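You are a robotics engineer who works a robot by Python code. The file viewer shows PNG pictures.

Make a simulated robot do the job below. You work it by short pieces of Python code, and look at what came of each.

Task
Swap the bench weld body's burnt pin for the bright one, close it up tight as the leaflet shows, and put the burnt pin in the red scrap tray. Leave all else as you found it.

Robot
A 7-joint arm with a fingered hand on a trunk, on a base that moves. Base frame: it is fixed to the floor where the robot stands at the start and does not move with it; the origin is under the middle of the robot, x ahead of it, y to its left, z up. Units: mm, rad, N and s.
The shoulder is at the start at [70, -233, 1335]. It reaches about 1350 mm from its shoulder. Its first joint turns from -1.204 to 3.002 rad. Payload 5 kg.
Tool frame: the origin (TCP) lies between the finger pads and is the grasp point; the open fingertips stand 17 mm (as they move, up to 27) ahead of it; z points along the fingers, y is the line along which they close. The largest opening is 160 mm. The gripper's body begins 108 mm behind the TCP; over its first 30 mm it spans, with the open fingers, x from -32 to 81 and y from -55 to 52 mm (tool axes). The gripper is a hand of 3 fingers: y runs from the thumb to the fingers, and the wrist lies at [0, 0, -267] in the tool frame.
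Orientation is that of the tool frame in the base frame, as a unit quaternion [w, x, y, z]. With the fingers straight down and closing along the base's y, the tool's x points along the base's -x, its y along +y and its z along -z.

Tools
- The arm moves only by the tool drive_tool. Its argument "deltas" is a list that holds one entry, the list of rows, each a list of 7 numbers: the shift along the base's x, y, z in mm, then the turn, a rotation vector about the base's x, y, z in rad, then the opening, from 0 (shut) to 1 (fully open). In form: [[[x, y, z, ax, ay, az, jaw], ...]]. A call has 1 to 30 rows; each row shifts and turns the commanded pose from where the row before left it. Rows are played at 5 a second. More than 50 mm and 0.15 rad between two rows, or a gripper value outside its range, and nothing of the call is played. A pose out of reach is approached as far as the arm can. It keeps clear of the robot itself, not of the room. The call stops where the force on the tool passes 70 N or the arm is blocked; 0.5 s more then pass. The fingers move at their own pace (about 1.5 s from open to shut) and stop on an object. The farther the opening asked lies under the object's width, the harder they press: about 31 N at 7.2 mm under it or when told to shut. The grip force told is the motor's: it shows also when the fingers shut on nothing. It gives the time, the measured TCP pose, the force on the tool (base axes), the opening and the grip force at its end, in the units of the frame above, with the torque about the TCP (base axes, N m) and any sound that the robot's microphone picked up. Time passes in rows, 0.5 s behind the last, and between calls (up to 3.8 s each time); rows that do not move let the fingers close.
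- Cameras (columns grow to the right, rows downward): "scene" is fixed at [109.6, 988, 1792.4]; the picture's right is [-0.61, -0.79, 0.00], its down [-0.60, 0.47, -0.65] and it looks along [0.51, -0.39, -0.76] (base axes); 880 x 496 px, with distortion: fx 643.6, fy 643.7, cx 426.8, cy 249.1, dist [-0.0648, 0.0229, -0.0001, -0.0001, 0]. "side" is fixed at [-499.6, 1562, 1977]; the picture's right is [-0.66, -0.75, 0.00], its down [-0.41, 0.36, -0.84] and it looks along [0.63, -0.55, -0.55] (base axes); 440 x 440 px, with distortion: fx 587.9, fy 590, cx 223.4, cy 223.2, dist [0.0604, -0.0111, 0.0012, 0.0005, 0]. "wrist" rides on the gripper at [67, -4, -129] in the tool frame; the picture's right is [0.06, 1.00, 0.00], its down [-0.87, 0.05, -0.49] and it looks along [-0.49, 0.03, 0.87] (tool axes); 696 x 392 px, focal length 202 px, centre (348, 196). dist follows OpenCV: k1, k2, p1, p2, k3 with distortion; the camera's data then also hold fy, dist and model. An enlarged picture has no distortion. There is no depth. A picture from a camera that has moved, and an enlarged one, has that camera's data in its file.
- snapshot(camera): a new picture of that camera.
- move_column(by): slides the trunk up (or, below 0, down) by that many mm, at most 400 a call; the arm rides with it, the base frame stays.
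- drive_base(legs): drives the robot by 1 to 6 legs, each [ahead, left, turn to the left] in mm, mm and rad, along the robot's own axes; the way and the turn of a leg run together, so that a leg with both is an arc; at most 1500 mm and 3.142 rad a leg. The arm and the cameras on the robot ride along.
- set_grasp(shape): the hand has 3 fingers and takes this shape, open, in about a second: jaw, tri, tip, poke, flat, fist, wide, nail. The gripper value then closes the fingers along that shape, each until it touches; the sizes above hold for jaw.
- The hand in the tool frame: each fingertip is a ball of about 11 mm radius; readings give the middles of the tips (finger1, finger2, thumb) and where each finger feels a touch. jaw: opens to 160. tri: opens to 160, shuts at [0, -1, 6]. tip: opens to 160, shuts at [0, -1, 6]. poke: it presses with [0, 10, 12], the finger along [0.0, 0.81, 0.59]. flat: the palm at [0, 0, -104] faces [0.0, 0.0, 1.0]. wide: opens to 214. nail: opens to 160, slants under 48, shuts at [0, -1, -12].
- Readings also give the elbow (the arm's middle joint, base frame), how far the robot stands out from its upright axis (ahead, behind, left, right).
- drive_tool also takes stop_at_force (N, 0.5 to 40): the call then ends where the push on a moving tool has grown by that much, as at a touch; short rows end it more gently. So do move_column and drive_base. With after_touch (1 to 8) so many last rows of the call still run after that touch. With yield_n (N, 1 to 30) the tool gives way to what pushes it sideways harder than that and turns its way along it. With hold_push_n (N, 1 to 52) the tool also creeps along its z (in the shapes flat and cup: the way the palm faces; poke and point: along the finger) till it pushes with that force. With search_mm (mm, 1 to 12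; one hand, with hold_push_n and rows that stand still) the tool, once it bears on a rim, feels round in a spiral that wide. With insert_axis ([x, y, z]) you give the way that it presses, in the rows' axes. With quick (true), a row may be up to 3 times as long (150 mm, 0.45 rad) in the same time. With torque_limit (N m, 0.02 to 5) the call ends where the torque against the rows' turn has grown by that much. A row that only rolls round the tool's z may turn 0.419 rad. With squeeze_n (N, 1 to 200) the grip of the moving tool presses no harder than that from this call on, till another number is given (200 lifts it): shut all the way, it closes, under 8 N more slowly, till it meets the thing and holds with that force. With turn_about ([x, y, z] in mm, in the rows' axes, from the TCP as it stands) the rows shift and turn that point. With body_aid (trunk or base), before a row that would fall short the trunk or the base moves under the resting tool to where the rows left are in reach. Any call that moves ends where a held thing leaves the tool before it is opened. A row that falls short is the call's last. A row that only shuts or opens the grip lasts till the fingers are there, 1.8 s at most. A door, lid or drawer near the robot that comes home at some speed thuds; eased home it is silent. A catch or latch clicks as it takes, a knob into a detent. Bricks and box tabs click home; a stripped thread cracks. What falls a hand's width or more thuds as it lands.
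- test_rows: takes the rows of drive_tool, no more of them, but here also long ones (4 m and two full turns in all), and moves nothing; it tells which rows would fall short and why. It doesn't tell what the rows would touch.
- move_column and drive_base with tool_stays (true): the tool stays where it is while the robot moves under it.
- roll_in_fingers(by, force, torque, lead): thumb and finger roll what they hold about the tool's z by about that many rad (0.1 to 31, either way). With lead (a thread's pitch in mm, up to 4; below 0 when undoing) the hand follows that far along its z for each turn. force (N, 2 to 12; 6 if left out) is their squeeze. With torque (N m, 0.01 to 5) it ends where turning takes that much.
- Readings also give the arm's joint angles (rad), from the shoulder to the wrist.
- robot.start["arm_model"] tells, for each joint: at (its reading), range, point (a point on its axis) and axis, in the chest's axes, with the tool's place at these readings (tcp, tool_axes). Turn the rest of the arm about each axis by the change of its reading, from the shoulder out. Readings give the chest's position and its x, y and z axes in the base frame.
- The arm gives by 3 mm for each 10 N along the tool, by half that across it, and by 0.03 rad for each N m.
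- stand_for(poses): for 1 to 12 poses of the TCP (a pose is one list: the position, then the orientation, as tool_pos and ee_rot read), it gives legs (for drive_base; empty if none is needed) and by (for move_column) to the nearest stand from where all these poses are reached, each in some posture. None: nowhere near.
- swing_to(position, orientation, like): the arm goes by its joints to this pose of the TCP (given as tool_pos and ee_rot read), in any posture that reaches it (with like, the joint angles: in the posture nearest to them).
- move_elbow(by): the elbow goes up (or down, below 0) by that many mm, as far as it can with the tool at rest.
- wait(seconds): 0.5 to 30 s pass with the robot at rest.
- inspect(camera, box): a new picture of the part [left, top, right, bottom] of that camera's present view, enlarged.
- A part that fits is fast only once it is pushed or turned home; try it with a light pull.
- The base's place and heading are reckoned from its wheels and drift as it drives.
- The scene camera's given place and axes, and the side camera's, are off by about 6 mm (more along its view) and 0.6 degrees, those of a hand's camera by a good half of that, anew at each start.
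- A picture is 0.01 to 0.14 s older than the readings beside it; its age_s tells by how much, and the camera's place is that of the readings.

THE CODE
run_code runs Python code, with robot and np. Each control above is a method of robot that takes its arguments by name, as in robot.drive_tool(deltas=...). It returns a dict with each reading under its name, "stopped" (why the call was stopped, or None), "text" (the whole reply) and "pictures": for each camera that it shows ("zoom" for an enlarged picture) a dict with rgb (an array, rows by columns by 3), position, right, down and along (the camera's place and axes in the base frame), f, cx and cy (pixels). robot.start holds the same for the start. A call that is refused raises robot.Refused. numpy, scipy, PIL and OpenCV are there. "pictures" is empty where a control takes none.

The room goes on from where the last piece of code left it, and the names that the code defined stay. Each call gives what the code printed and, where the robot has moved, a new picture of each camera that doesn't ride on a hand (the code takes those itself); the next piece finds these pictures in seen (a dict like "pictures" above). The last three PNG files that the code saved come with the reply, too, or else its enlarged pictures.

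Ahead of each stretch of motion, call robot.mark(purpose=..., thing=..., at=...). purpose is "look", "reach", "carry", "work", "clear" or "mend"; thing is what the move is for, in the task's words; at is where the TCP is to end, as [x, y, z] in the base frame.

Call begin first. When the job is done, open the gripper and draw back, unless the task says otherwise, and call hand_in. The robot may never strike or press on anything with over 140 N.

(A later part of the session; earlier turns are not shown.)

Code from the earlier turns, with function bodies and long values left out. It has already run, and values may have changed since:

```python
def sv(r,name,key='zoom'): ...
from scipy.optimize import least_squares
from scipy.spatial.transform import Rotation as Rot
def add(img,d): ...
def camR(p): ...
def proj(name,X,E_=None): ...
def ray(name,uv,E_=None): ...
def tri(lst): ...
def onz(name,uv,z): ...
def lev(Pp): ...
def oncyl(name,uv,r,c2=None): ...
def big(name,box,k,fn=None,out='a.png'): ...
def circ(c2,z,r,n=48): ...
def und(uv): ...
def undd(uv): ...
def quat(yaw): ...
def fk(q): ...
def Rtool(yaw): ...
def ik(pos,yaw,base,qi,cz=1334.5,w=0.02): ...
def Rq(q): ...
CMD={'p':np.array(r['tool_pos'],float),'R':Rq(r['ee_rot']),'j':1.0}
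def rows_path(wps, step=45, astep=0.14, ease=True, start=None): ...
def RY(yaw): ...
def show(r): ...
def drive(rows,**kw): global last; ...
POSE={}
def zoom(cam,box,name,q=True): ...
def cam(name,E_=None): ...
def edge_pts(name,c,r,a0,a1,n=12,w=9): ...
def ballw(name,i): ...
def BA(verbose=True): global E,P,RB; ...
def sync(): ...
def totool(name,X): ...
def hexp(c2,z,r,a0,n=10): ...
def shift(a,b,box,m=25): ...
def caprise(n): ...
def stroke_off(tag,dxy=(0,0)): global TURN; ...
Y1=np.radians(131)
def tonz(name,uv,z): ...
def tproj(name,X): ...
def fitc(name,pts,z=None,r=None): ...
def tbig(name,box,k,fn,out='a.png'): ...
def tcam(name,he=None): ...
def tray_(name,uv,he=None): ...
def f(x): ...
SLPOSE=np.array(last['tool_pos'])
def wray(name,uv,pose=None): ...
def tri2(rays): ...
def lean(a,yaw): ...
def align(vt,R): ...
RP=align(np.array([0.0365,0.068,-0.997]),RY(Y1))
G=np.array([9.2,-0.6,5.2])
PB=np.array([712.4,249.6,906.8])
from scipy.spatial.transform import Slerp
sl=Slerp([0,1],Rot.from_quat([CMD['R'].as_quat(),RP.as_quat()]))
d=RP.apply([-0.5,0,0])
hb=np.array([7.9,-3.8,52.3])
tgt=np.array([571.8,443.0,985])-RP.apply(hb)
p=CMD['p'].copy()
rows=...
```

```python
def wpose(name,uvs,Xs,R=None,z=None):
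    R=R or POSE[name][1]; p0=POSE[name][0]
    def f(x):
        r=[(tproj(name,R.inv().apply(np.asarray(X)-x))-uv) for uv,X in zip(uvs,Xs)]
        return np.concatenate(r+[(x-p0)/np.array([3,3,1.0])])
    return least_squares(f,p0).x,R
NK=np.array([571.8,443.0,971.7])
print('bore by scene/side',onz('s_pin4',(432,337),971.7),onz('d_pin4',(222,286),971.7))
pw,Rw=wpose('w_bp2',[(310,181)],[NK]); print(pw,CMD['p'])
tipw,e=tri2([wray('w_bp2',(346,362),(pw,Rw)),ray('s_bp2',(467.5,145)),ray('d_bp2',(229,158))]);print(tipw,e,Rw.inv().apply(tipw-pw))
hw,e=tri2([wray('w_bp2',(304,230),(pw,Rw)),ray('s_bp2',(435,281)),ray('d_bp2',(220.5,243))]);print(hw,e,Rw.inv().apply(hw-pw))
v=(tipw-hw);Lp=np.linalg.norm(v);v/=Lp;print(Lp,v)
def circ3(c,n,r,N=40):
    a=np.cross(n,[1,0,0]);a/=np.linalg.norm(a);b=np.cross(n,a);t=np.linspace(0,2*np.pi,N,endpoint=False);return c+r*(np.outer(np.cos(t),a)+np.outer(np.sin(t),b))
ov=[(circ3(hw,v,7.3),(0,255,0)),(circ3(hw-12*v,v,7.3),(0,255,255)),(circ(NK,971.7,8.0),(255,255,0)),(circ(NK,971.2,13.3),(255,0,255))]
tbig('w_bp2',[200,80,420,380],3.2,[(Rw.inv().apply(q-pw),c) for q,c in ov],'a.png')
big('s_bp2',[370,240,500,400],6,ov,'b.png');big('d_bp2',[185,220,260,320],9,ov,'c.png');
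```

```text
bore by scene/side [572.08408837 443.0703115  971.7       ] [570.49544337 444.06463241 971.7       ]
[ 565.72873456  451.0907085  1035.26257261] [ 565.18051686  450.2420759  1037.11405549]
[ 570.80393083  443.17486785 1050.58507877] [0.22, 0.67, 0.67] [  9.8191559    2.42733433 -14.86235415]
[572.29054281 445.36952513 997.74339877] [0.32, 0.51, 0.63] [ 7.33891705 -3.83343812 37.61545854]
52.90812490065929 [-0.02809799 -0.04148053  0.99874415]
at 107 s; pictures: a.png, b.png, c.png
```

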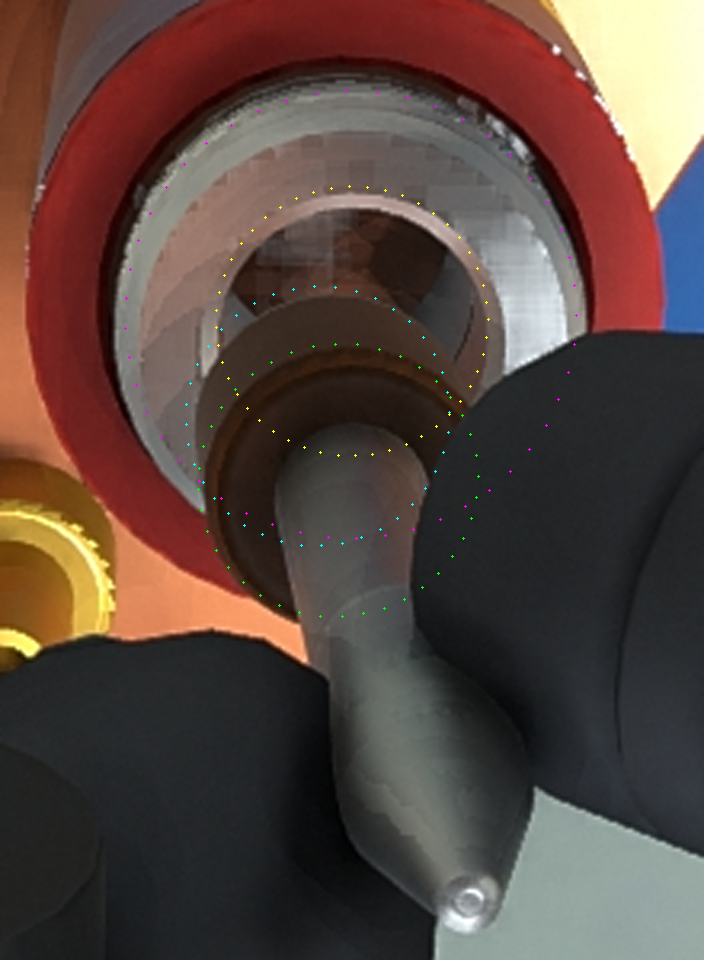

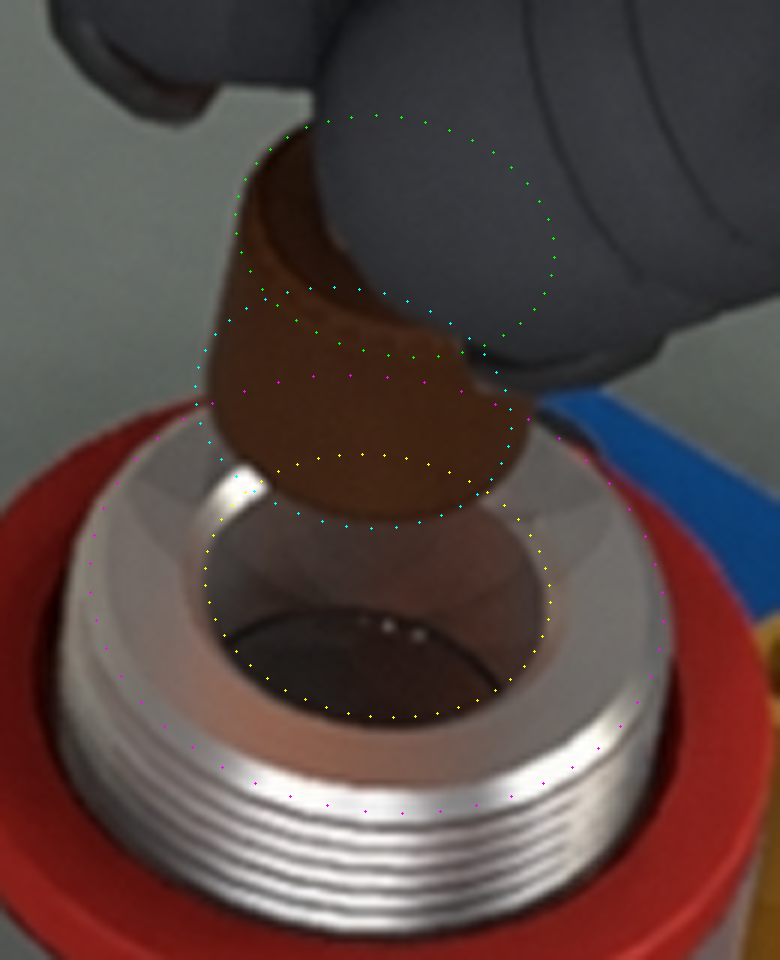

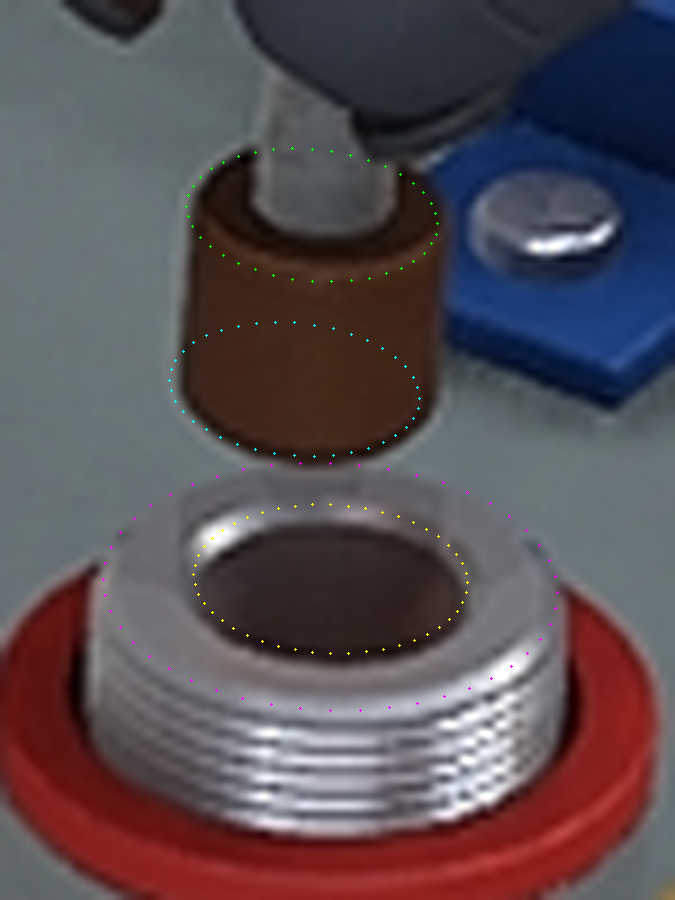

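```python
hbw=np.array([572.2,445.35,985.8]); v=tipw-hbw; v/=np.linalg.norm(v)
a=np.cross(v,[0,0,1]); dR=Rot.from_rotvec(a); print(a)
arm=pw-hbw
newp=np.array([571.8,443.0,976.0])+dR.apply(arm); d=newp-pw; print(d)
RP2=dR*CMD['R']
r=drive([list(d/3)+list(a/3)+[0]]*3)
zoom('wrist',[282,115,418,192],'w_bp3')
zoom('scene',[443,195,589,277],'s_bp3')
zoom('side',[228,170,302,244],'d_bp3')
pw,Rw=wpose('w_bp3',[(300,214)],[NK]); print(pw)
ov=[(circ(NK,988,7.4),(0,255,0)),(circ(NK,976,7.4),(0,255,255)),(circ(NK,971.7,8.0),(255,255,0))]
big('w_bp3',[200,80,420,380],3.2,None,'a.png')
big('s_bp3',[370,240,500,400],6,ov,'b.png');big('d_bp3',[185,220,260,320],9,ov,'c.png');
```

```text
[-0.0335479   0.02153211  0.        ]
[ 0.66417833 -0.69196717 -9.89252971]
t 107.5 pos [568.3, 449.3, 1026.9] yaw 130.8 zaxis [-0.049 -0.103 -0.993] F [-0.7, -0.5, -0.5] T [-0.03, 0.03, 0.02] open 0.2 grip 10.2 stopped None
  tips [[15.1, 10.3, 6.0], [-15.0, 3.7, 3.9], [-0.2, -10.0, 4.0]] q [2.07, 0.628, -2.082, 2.258, -1.262, 0.246, -0.55]
   ['touch: [[11.1, 3.9, 4.8], -, [4.3, -2.1, 5.1]]', "joints allow a turn about the tool's z of: [3.491, -2.443]"]
[ 567.79891955  448.49721382 1026.89995137]
at 108 s; pictures: scene, side, a.png, b.png, c.png
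```

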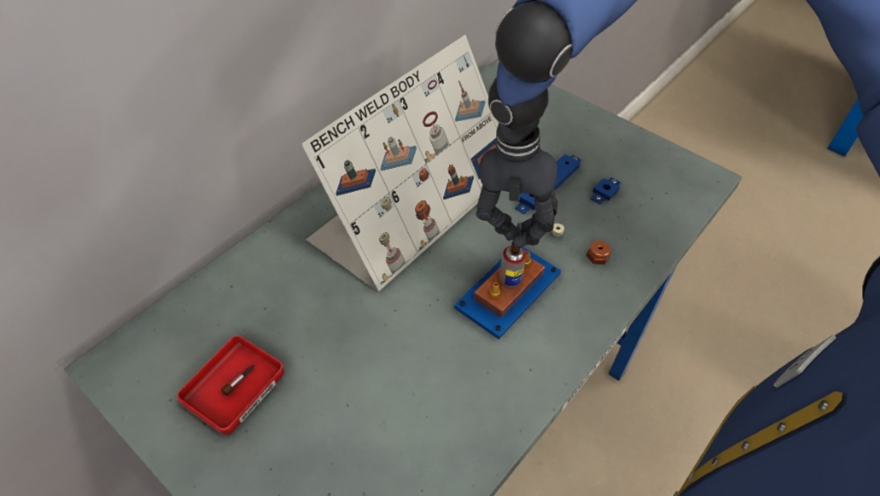

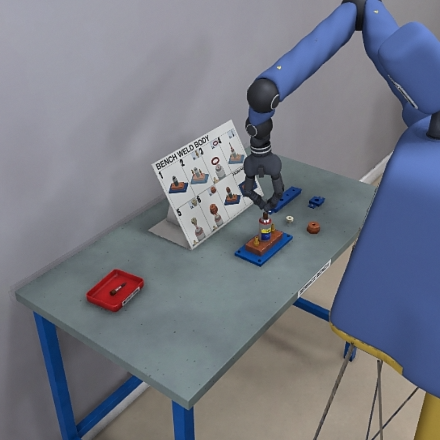

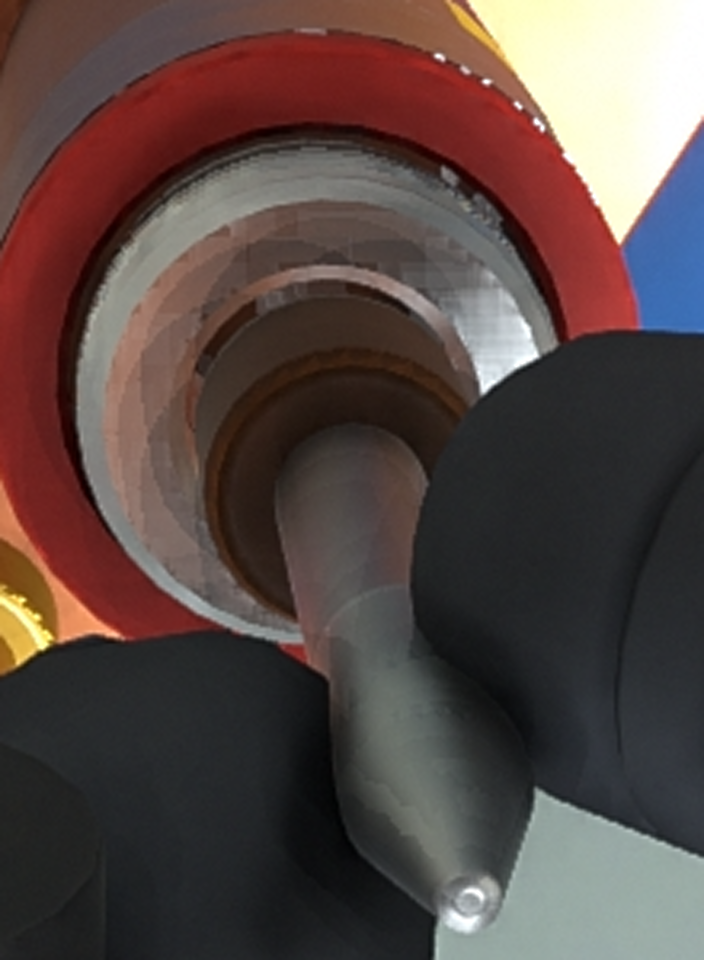

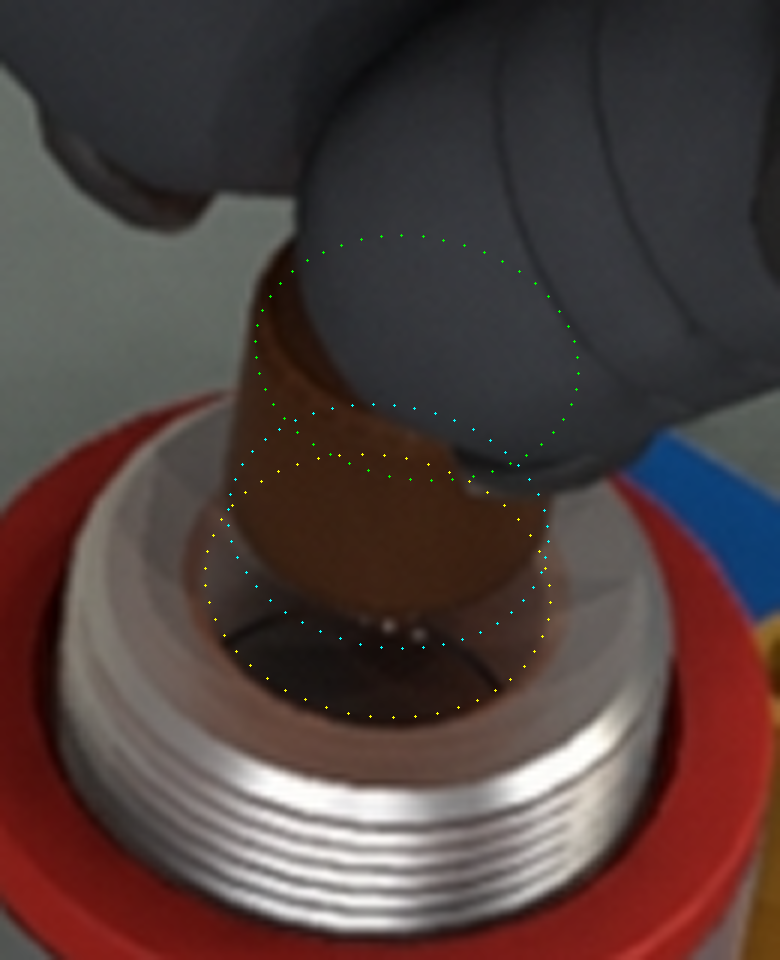

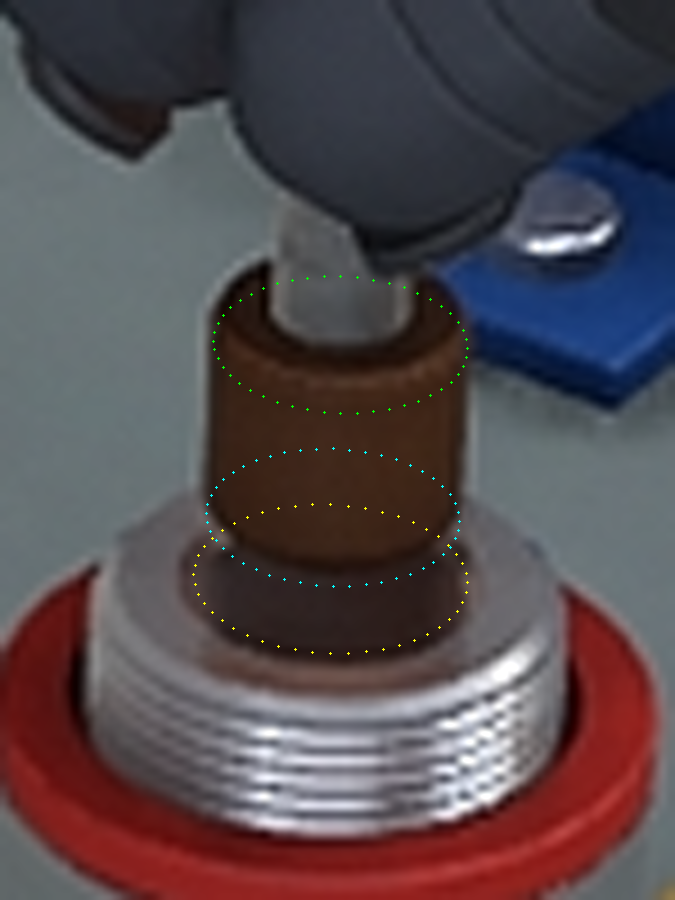

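```python
rows=[[-0.9,1.05,-1.5,0,0,0,0],[0,0,-1.5,0,0,0,0]]+[[0,0,-2,0,0,0,0]]*3+[[0,0,-4,0,0,0,0]]*5+[[0,0,-2,0,0,0,0]]*4
r=drive(rows,stop_at_force=3)
zoom('wrist',[282,115,418,192],'w_bp4')
zoom('scene',[443,205,589,287],'s_bp4')
zoom('side',[228,185,302,259],'d_bp4')
```

```text
t 111.0 pos [566.0, 449.3, 992.7] yaw 131.0 zaxis [-0.047 -0.104 -0.994] F [-0.3, -0.8, 1.8] T [-0.01, 0.01, 0.01] open 0.2 grip 10.1 stopped stopped in row 14: the force on the tool changed by as much as was asked; the commanded pose now lies on the row's line, as far along as the tool got
  tips [[15.1, 10.3, 6.0], [-15.0, 3.7, 3.9], [-0.2, -10.0, 4.0]] q [2.012, 0.62, -2.096, 2.251, -1.248, 0.183, -0.546]
   ['touch: [[11.2, 2.9, 5.2], -, [4.8, -2.1, 4.1]]', "joints allow a turn about the tool's z of: [3.491, -2.443]", "stopped in row 14: the force on the tool changed by as much as was asked; the commanded pose now lies on the row's line, as far along as the tool got"]
at 111 s; pictures: scene, side, w_bp4.png, s_bp4.png, d_bp4.png
```

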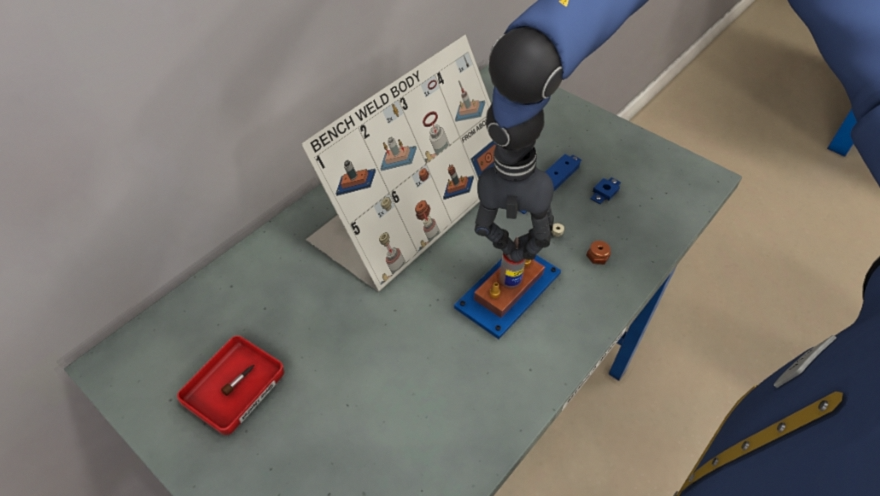

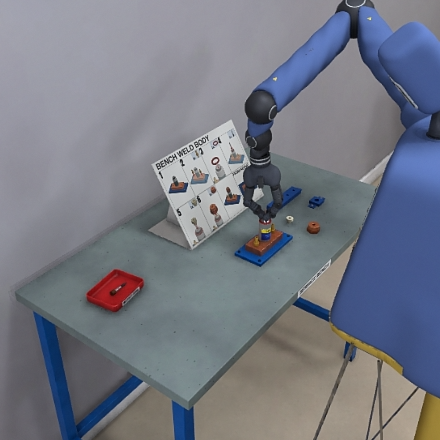

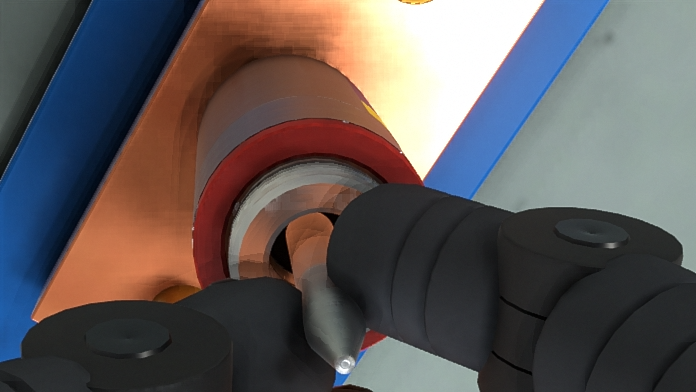

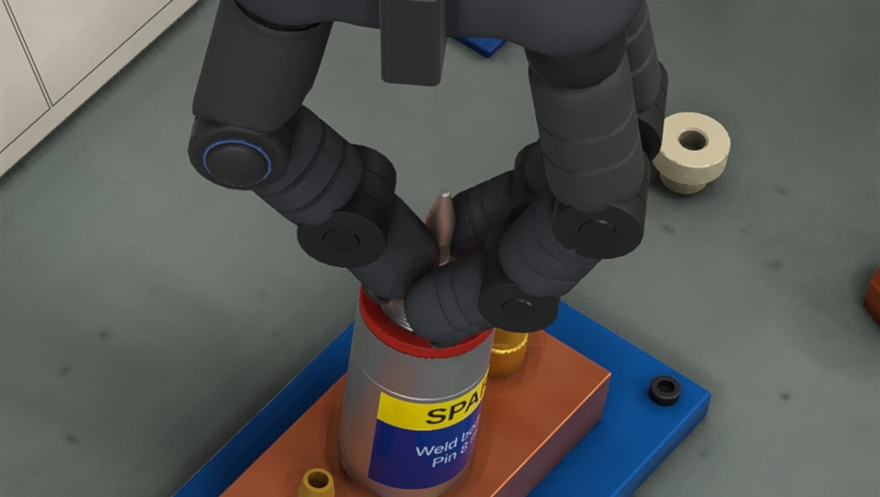

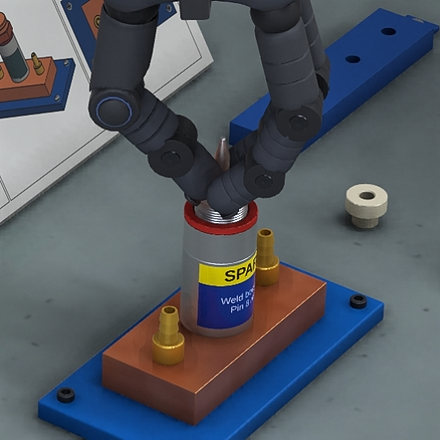

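```python
Rk=CMD['R']; sync(); CMD['R']=Rk
SL=onz('s_bp4',(691,140),878.5); print(SL,onz('d_bp4',(366,195),878.5),SLPOSE)
robot.mark(purpose='clear',thing='bright pin',at=[566,449,1040])
r=drive([[0,0,0,0,0,0,0.14],[0,0,0,0,0,0,0.14],[0,0,10,0,0,0,0.15],[0,0,18,0,0,0,0.17],[0,0,20,0,0,0,0.2]],squeeze_n=10)
zoom('scene',[443,205,589,287],'s_bp5')
tgt=np.array([615.6,275.6,882])-RY(Y1).apply([0,3.5,0]); print(tgt)
robot.mark(purpose='reach',thing='ceramic sleeve',at=[float(x) for x in tgt.round()])
sl=Slerp([0,1],Rot.from_quat([CMD['R'].as_quat(),RY(Y1).as_quat()]))
rows=rows_path([((580,405,1043),sl(0.3),0.23),((607,320,985),sl(0.8),0.26),(tgt+[-1,3,42],RY(Y1),0.26,38),(tgt+[0,0,12],RY(Y1),0.25,16),(tgt,RY(Y1),0.24,12)])
r=drive(rows)
zoom('wrist',[282,150,418,227],'w_sl6')
zoom('side',[255,180,329,254],'d_sl6')
```

```text
[615.31916871 276.85100778 878.5       ] [615.71476106 276.64735366 878.5       ] [615.2 275.9 881.7]
t 113.2 pos [566.5, 450.8, 1043.5] yaw 130.9 zaxis [-0.047 -0.099 -0.994] F [-0.2, 0.1, -0.6] T [0.0, -0.01, -0.01] open 31.3 grip 0.1 stopped None
  tips [[15.1, 25.8, 6.5], [-14.6, 26.1, 5.6], [-0.1, -27.9, 4.5]] q [2.077, 0.637, -2.051, 2.264, -1.288, 0.269, -0.548]
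   ["joints allow a turn about the tool's z of: [3.491, -2.443]"]
[618.24148353 277.8962066  882.        ]
t 115.7 pos [620.0, 278.4, 881.0] yaw 131.2 zaxis [-0.001  0.003 -1.   ] F [-0.8, -0.1, 0.7] T [0.02, 0.02, -0.01] open 38.1 grip 0.1 stopped None
  tips [[15.4, 29.9, 6.9], [-15.2, 30.3, 6.7], [0.0, -31.2, 4.6]] q [1.887, 1.016, -2.211, 2.168, -1.171, -0.066, -1.012]
   ["joints allow a turn about the tool's z of: [4.014, -1.92]"]
at 116 s; pictures: scene, side, s_bp5.png, w_sl6.png, d_sl6.png
```

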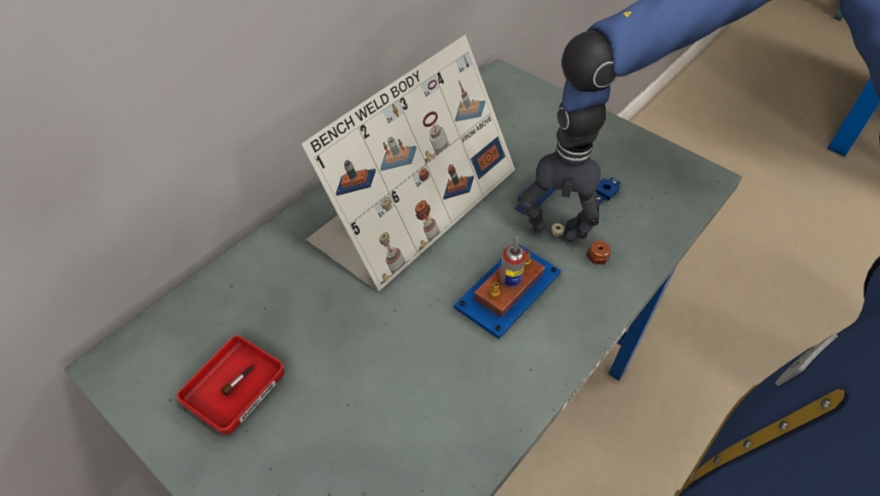

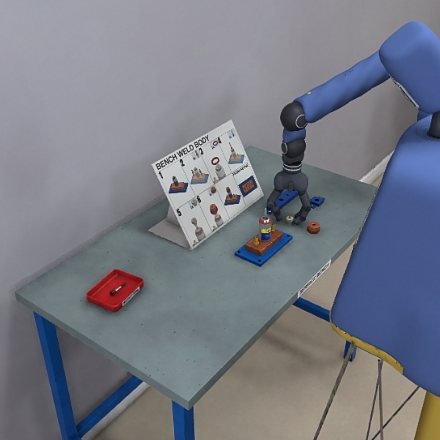

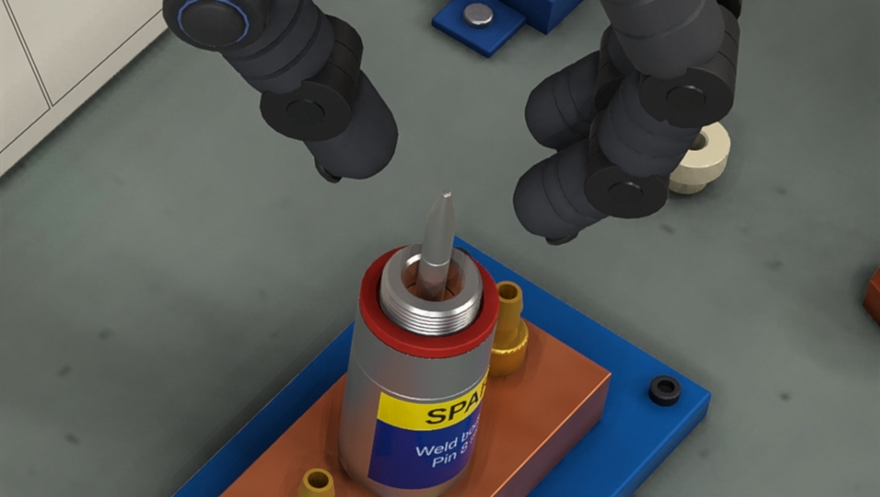

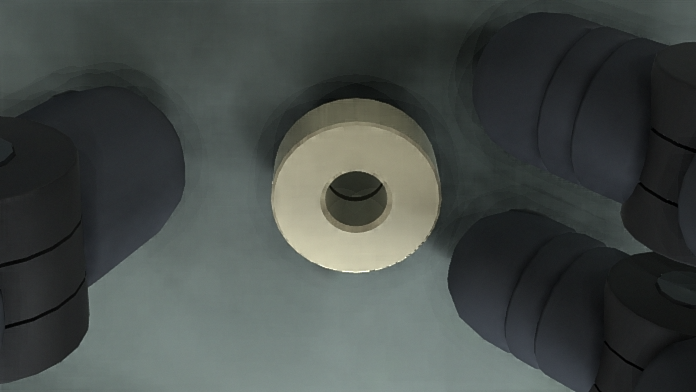

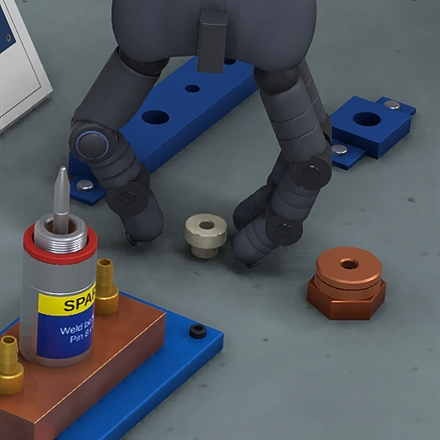

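```python
c=tonz('w_sl6',(356,201),3.2); c0=tonz('w_sl4',(319,187),3.3); print(c,c0)
d=RY(Y1).apply([c[0]-c0[0],c[1]-3.5,0]); print(d)
r=drive([[d[0],d[1],0,0,0,0,0.21]],squeeze_n=8)
zoom('wrist',[282,150,418,227],'w_sl7')
```

```text
[-2.04863376  4.64035297  3.2       ] [-0.19326976 -0.71780283  3.3       ]
[-2.07786361  0.65212212  0.        ]
t 116.5 pos [617.6, 280.3, 882.1] yaw 131.2 zaxis [-0.001  0.003 -1.   ] F [-0.6, -0.6, 0.0] T [-0.02, 0.02, -0.02] open 33.5 grip 0.1 stopped None
  tips [[14.4, 26.6, 5.8], [-15.0, 26.9, 6.0], [0.1, -28.8, 5.3]] q [1.887, 1.016, -2.211, 2.173, -1.171, -0.07, -1.005]
   ["joints allow a turn about the tool's z of: [4.014, -1.92]"]
at 117 s; pictures: scene, side, w_sl7.png
```

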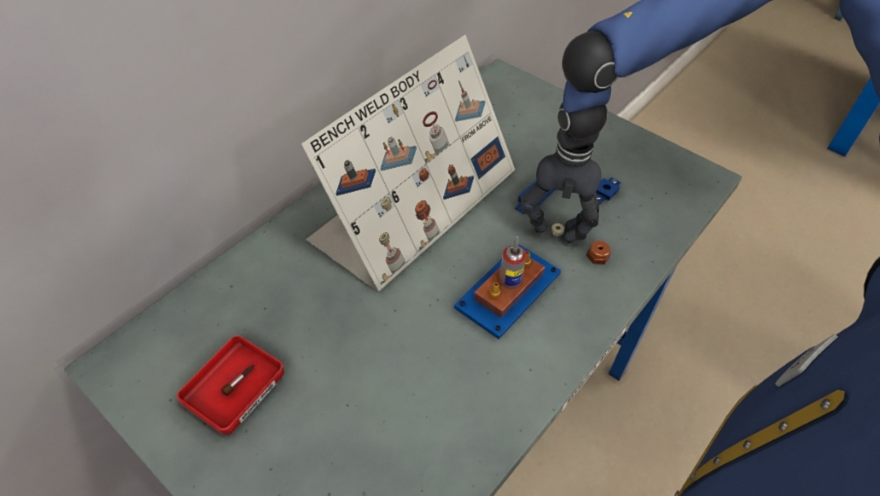

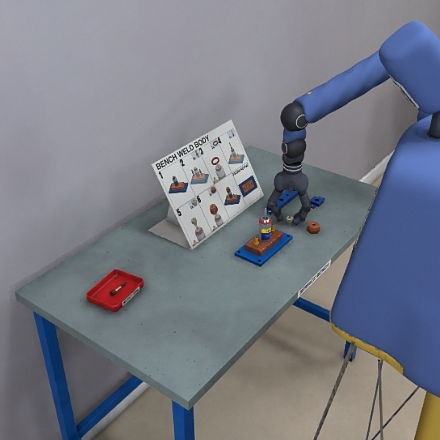

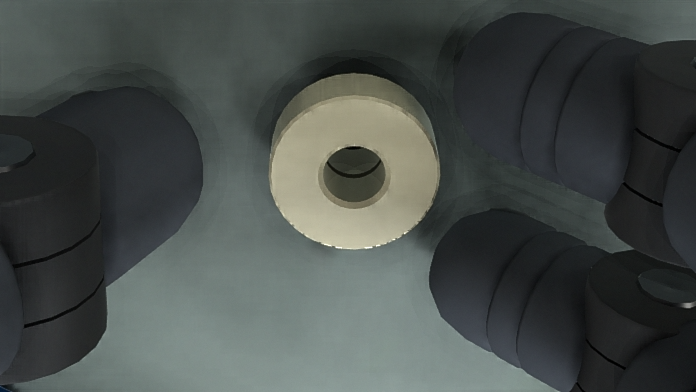

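```python
d=RY(Y1).apply([1.0,0.4,0])
r=drive([[d[0],d[1],0,0,0,0,0.17]]+[[0,0,0,0,0,0,0]]*4,squeeze_n=8)
zoom('wrist',[282,150,418,227],'w_sl8')
zoom('side',[255,180,329,254],'d_sl8')
```

```text
t 118.6 pos [618.0, 277.7, 882.7] yaw 131.2 zaxis [-0.001  0.003 -1.   ] F [1.4, -0.3, 0.2] T [-0.06, 0.02, 0.0] open 13.6 grip 8.3 stopped None
  tips [[15.2, 17.8, 6.0], [-15.3, 14.6, 5.8], [0.3, -18.0, 4.1]] q [1.887, 1.018, -2.211, 2.173, -1.173, -0.068, -1.009]
   ['mean force: [0.23, 0.28, 0.09]', 'touch: [[9.3, 10.9, 5.6], [-8.8, 10.0, 6.1], [1.8, -8.4, 5.3]]', "joints allow a turn about the tool's z of: [4.014, -1.92]"]
at 119 s; pictures: scene, side, w_sl8.png, d_sl8.png
```

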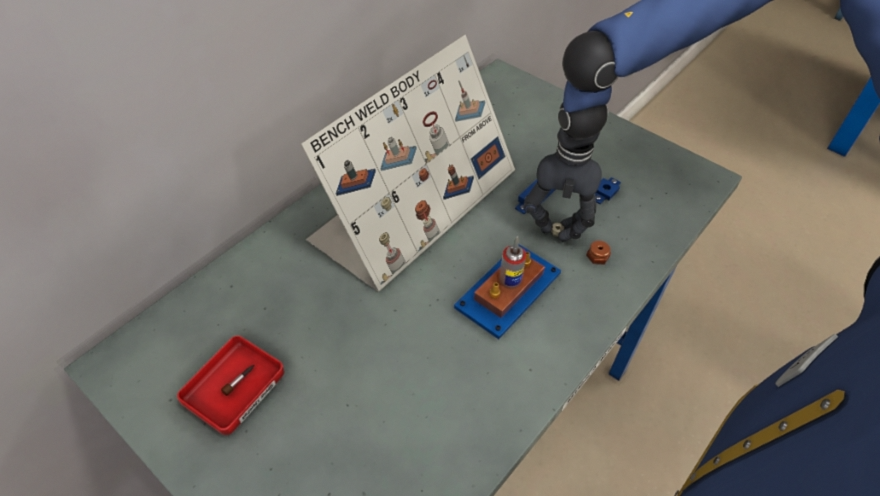

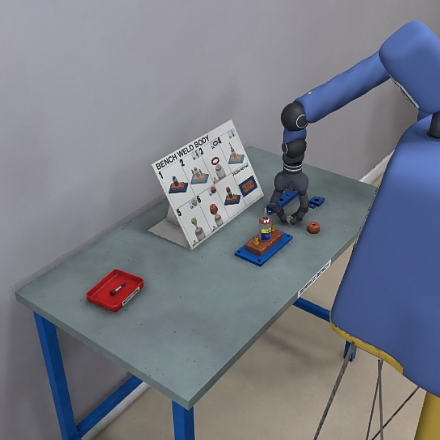

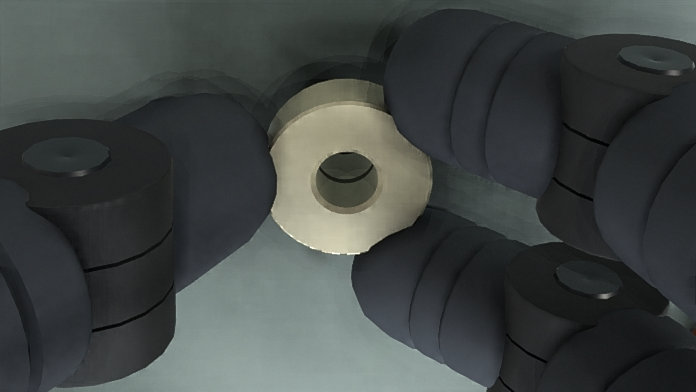

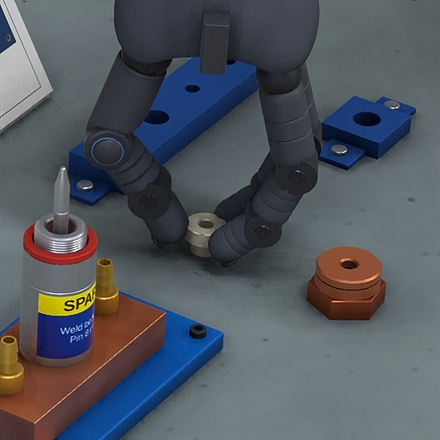

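```python
c=tonz('w_sl8',(345,181),3.2); print(c)
tgt=np.array([571.5,443.3,1035.5])-RY(Y1).apply([c[0],c[1],0]); print(tgt)
robot.mark(purpose='carry',thing='ceramic sleeve onto the pin',at=[float(x) for x in (tgt-[0,0,52]).round()])
p=CMD['p'].copy();R1=CMD['R']
rows=rows_path([(p+[0,0,8],R1,0,8),(p+[0,2,40],R1,0,32),((607,320,1000),R1,0,40),((582,415,1052),R1,0,38),(tgt+[1,-4,12],R1,0,20),(tgt,R1,0,13)])
r=drive(rows)
zoom('wrist',[282,130,418,207],'w_sl9')
zoom('scene',[443,195,589,277],'s_sl9')
zoom('side',[228,170,302,244],'d_sl9')
```

```text
[1.01870914 2.87851861 3.2       ]
[ 573.00411224  445.95730767 1035.5       ]
t 121.5 pos [573.2, 447.6, 1034.5] yaw 131.1 zaxis [-0.001  0.003 -1.   ] F [-0.4, -0.3, -1.2] T [-0.01, -0.03, 0.01] open 13.5 grip 7.8 stopped None
  tips [[15.2, 17.8, 6.0], [-15.3, 14.6, 5.8], [0.3, -18.0, 4.1]] q [2.082, 0.719, -2.065, 2.3, -1.213, 0.187, -0.574]
   ['touch: [[9.0, 10.9, 6.0], [-8.4, 9.8, 5.9], [2.4, -8.5, 4.8]]', "joints allow a turn about the tool's z of: [3.491, -2.443]"]
at 121 s; pictures: scene, side, w_sl9.png, s_sl9.png, d_sl9.png
```

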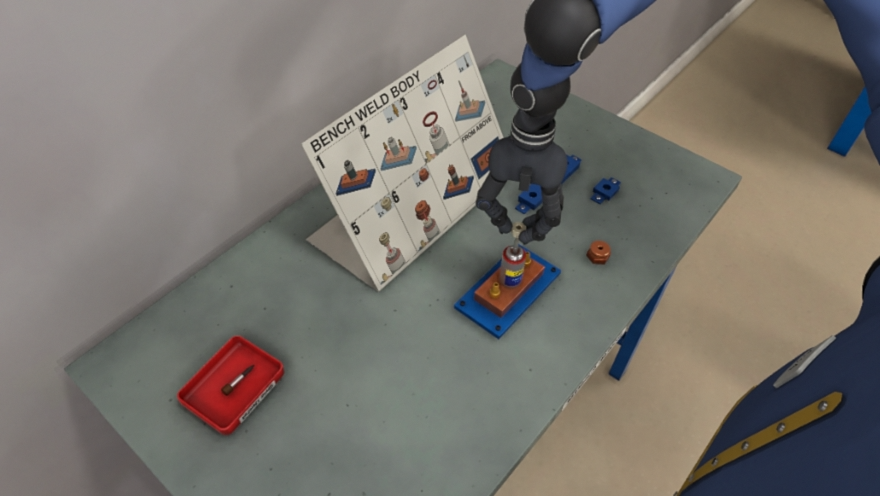

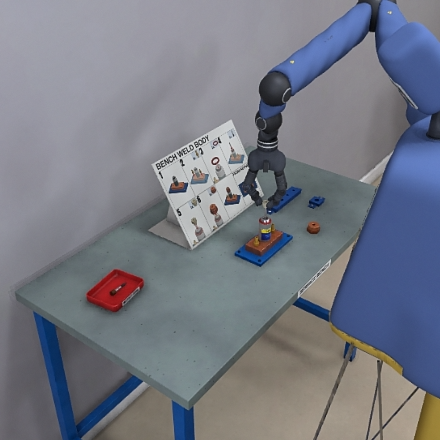

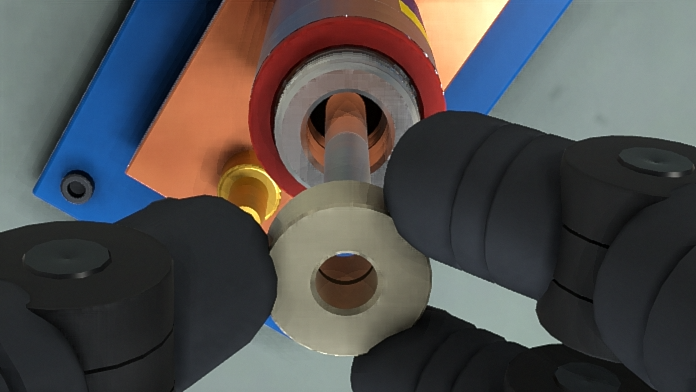

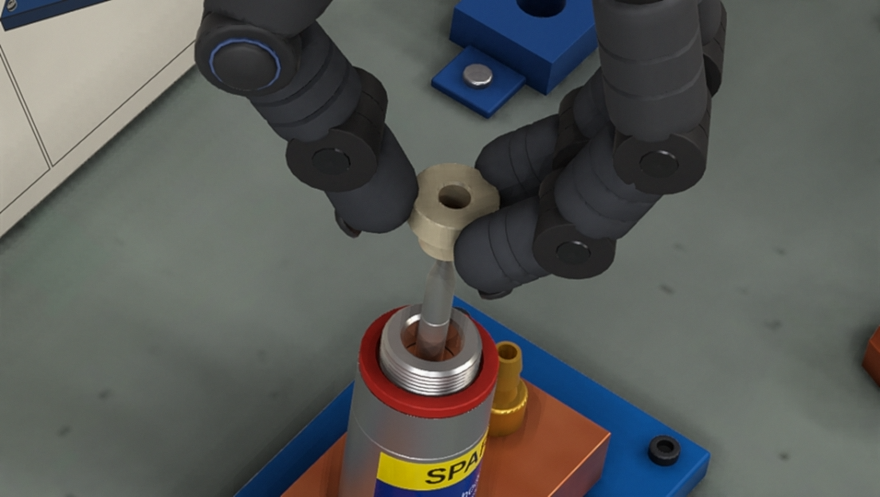

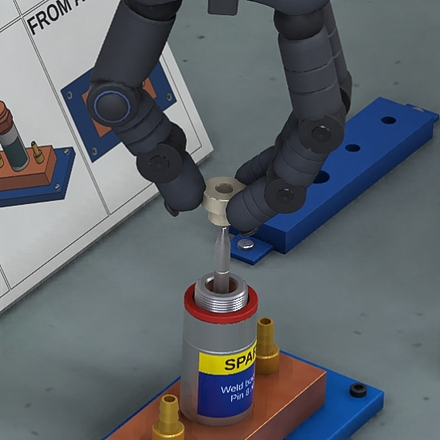

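```python
pw,Rw=wpose('w_sl9',[(347,123)],[NK]); print(pw,CMD['p'])
sw,e=tri2([wray('w_sl9',(345,283),(pw,Rw)),ray('s_sl9',(454.5,197)),ray('d_sl9',(224,188))]);print(sw,e,Rw.inv().apply(sw-pw))
ov=[(circ(sw,sw[2],12),(0,255,0)),(circ(sw,sw[2]-8.3,12),(0,255,255)),(circ(sw,sw[2]-18.5,7.5),(255,255,0)),(circ(NK,971.7,8.0),(255,0,255))]
tbig('w_sl9',[230,40,460,370],3,[(Rw.inv().apply(q-pw),c) for q,c in ov],'a.png')
big('s_sl9',[390,150,520,290],6,ov,'b.png');big('d_sl9',[185,165,260,255],9,ov,'c.png');
```

```text
[ 571.11264403  448.89536626 1034.5861099 ] [ 573.00411224  445.95730767 1035.5       ]
[ 570.34024588  445.7311166  1033.13278001] [0.15, 0.1, 0.18] [1.8817486  2.66274192 1.44570754]
at 121 s; pictures: a.png, b.png, c.png
```

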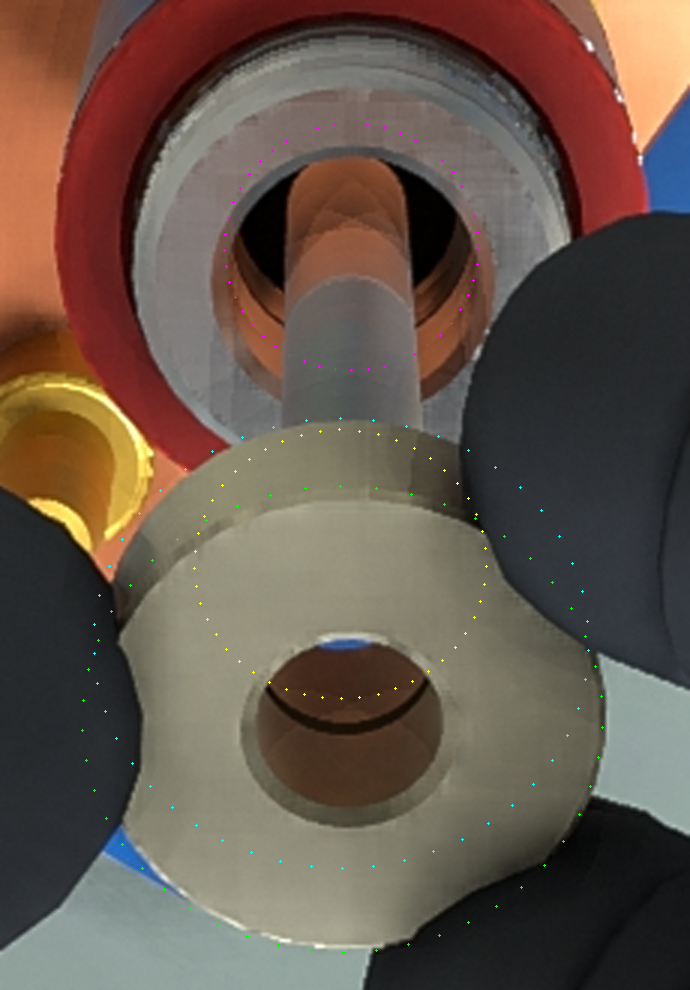

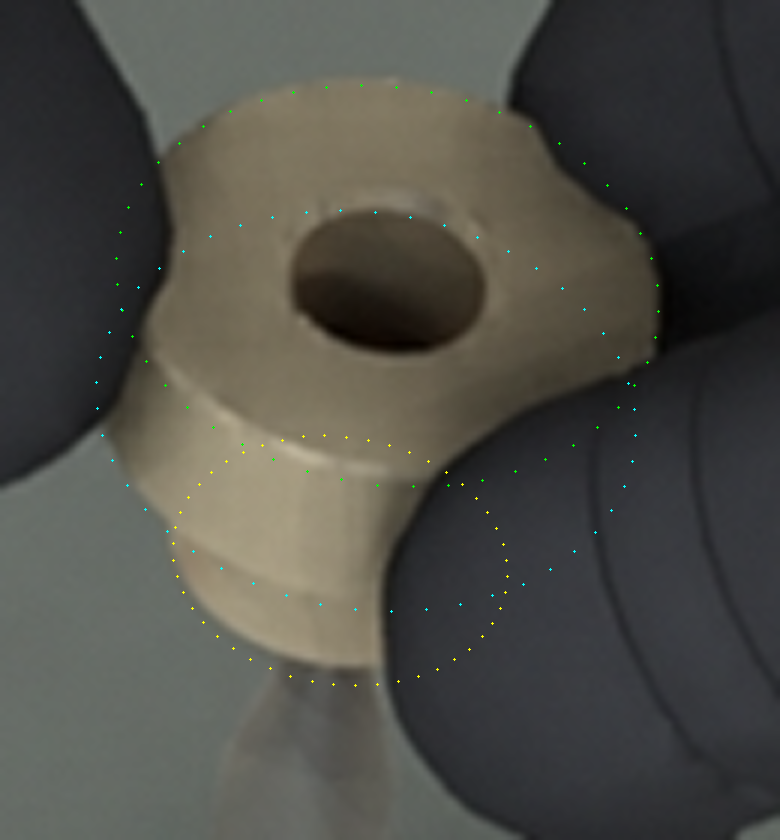

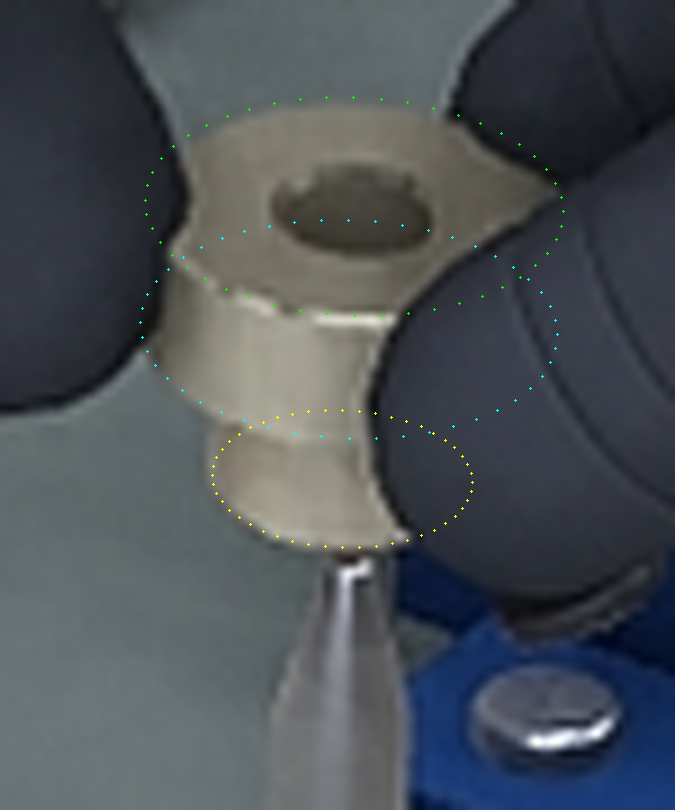

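```python
def rimfit(name,pts,z,Rw=None):
    # hand position from points on a level circle about the body's axis at height z
    Rw=Rw or POSE[name][1]; p0=POSE[name][0]
    def f(x):
        o=[]
        for uv in pts:
            c,d=wray(name,uv,(np.array([x[0],x[1],p0[2]]),Rw)); X=c+d*(z-c[2])/d[2]; o.append(np.hypot(*(X[:2]-NK[:2]))-x[2])
        return o
    s=least_squares(f,[p0[0],p0[1],10]); return np.array([s.x[0],s.x[1],p0[2]]),round(s.x[2],2),np.round(s.fun,2)
pts=[(230+x/3,40+y/3) for x,y in [(212,283),(497,283),(352,147),(250,188),(455,188),(255,375),(455,378)]]
pw,rr,e=rimfit('w_sl9',pts,971.7); print(pw,rr,e)
sw,e=tri2([wray('w_sl9',(346.5,282.5),(pw,Rw)),ray('s_sl9',(454.7,196)),ray('d_sl9',(224,188))]);print(sw,e,Rw.inv().apply(sw-pw))
```

```text
[ 572.8871455   447.42230753 1034.5       ] 8.93 [ 0.1   0.09 -0.09  0.12 -0.1  -0.17  0.06]
[ 571.52385564  444.45638127 1031.89140576] [0.09, 0.11, 0.18] [1.34706607 2.97903321 2.60207915]
at 121 s; pictures: none, as the robot has not moved
```

```python
rows=[[0.3,-1.2,-3,0,0,0,0]]+[[0,0,-3,0,0,0,0]]*5+[[0,0,-5,0,0,0,0]]*4
r=drive(rows,stop_at_force=2.5)
zoom('wrist',[282,130,418,207],'w_sl10')
zoom('scene',[443,195,589,277],'s_sl10')
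zoom('side',[228,170,302,244],'d_sl10')
```

```text
t 123.9 pos [573.1, 446.1, 997.0] yaw 131.2 zaxis [-0.001  0.003 -1.   ] F [0.8, -0.2, 0.2] T [0.05, 0.03, 0.01] open 13.5 grip 7.9 stopped None
  tips [[15.2, 17.8, 6.0], [-15.3, 14.6, 5.8], [0.3, -18.0, 4.1]] q [2.019, 0.714, -2.084, 2.292, -1.196, 0.115, -0.583]
   ['touch: [[9.1, 11.8, 6.2], [-9.7, 9.7, 6.5], [1.9, -9.9, 5.2]]', "joints allow a turn about the tool's z of: [3.491, -2.443]"]
at 124 s; pictures: scene, side, w_sl10.png, s_sl10.png, d_sl10.png
```

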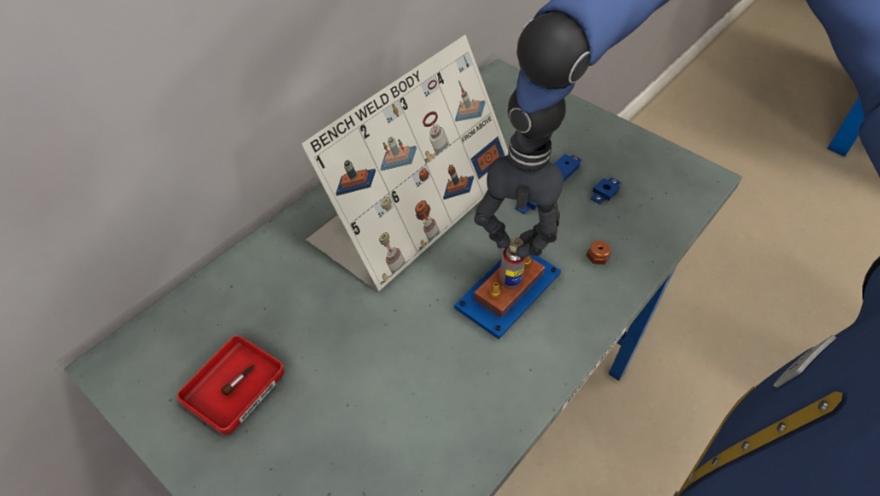

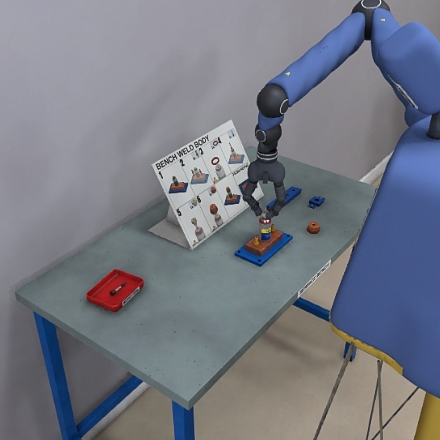

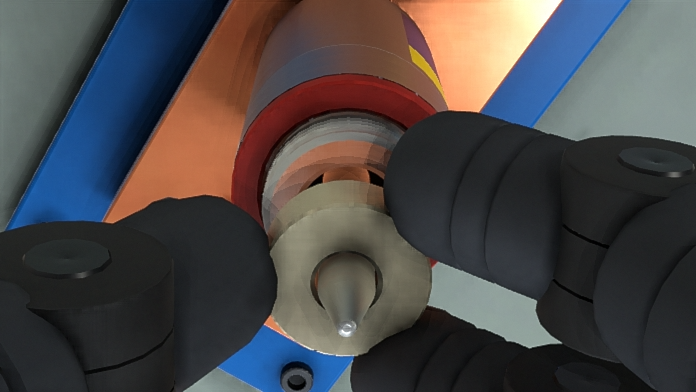

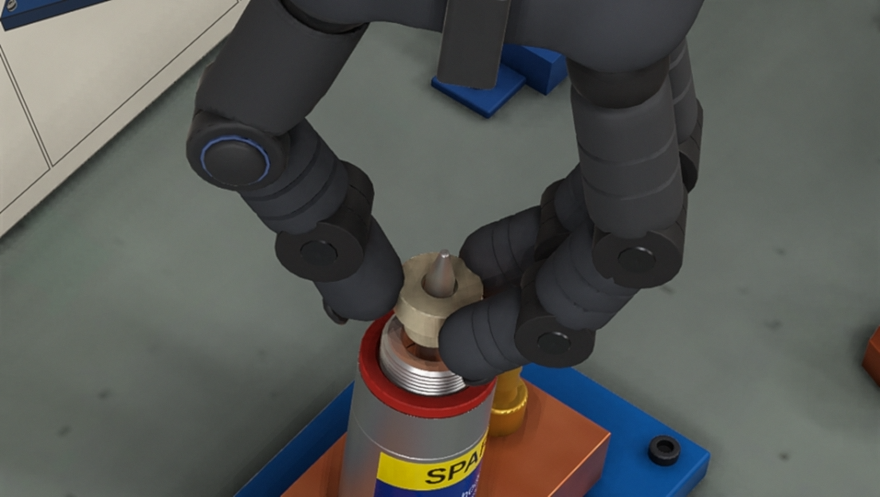

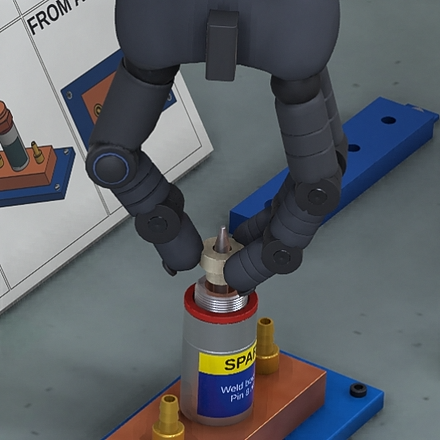

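```python
rows=[[-0.3,-0.4,-2,0,0,0,0]]+[[0,0,-2,0,0,0,0]]*5+[[0,0,-1.3,0,0,0,0]]*5
r=drive(rows,stop_at_force=4)
zoom('wrist',[282,150,418,227],'w_sl11')
zoom('scene',[443,205,589,287],'s_sl11')
zoom('side',[228,185,302,259],'d_sl11')
```

```text
t 126.5 pos [573.5, 446.0, 982.5] yaw 131.1 zaxis [-0.001  0.003 -1.   ] F [-0.5, 0.6, 2.6] T [-0.04, 0.03, -0.01] open 15.4 grip 7.5 stopped stopped in row 11: the force on the tool changed by as much as was asked; the commanded pose now lies on the row's line, as far along as the tool got
  tips [[15.2, 17.8, 6.0], [-15.3, 14.6, 5.8], [0.3, -18.0, 4.1]] q [1.998, 0.71, -2.1, 2.286, -1.182, 0.087, -0.59]
   ['touch: [[9.9, 10.7, 5.9], [-8.3, 10.2, 6.2], [2.2, -9.8, 3.5]]', "joints allow a turn about the tool's z of: [3.491, -2.443]", "stopped in row 11: the force on the tool changed by as much as was asked; the commanded pose now lies on the row's line, as far along as the tool got"]
at 126 s; pictures: scene, side, w_sl11.png, s_sl11.png, d_sl11.png
```

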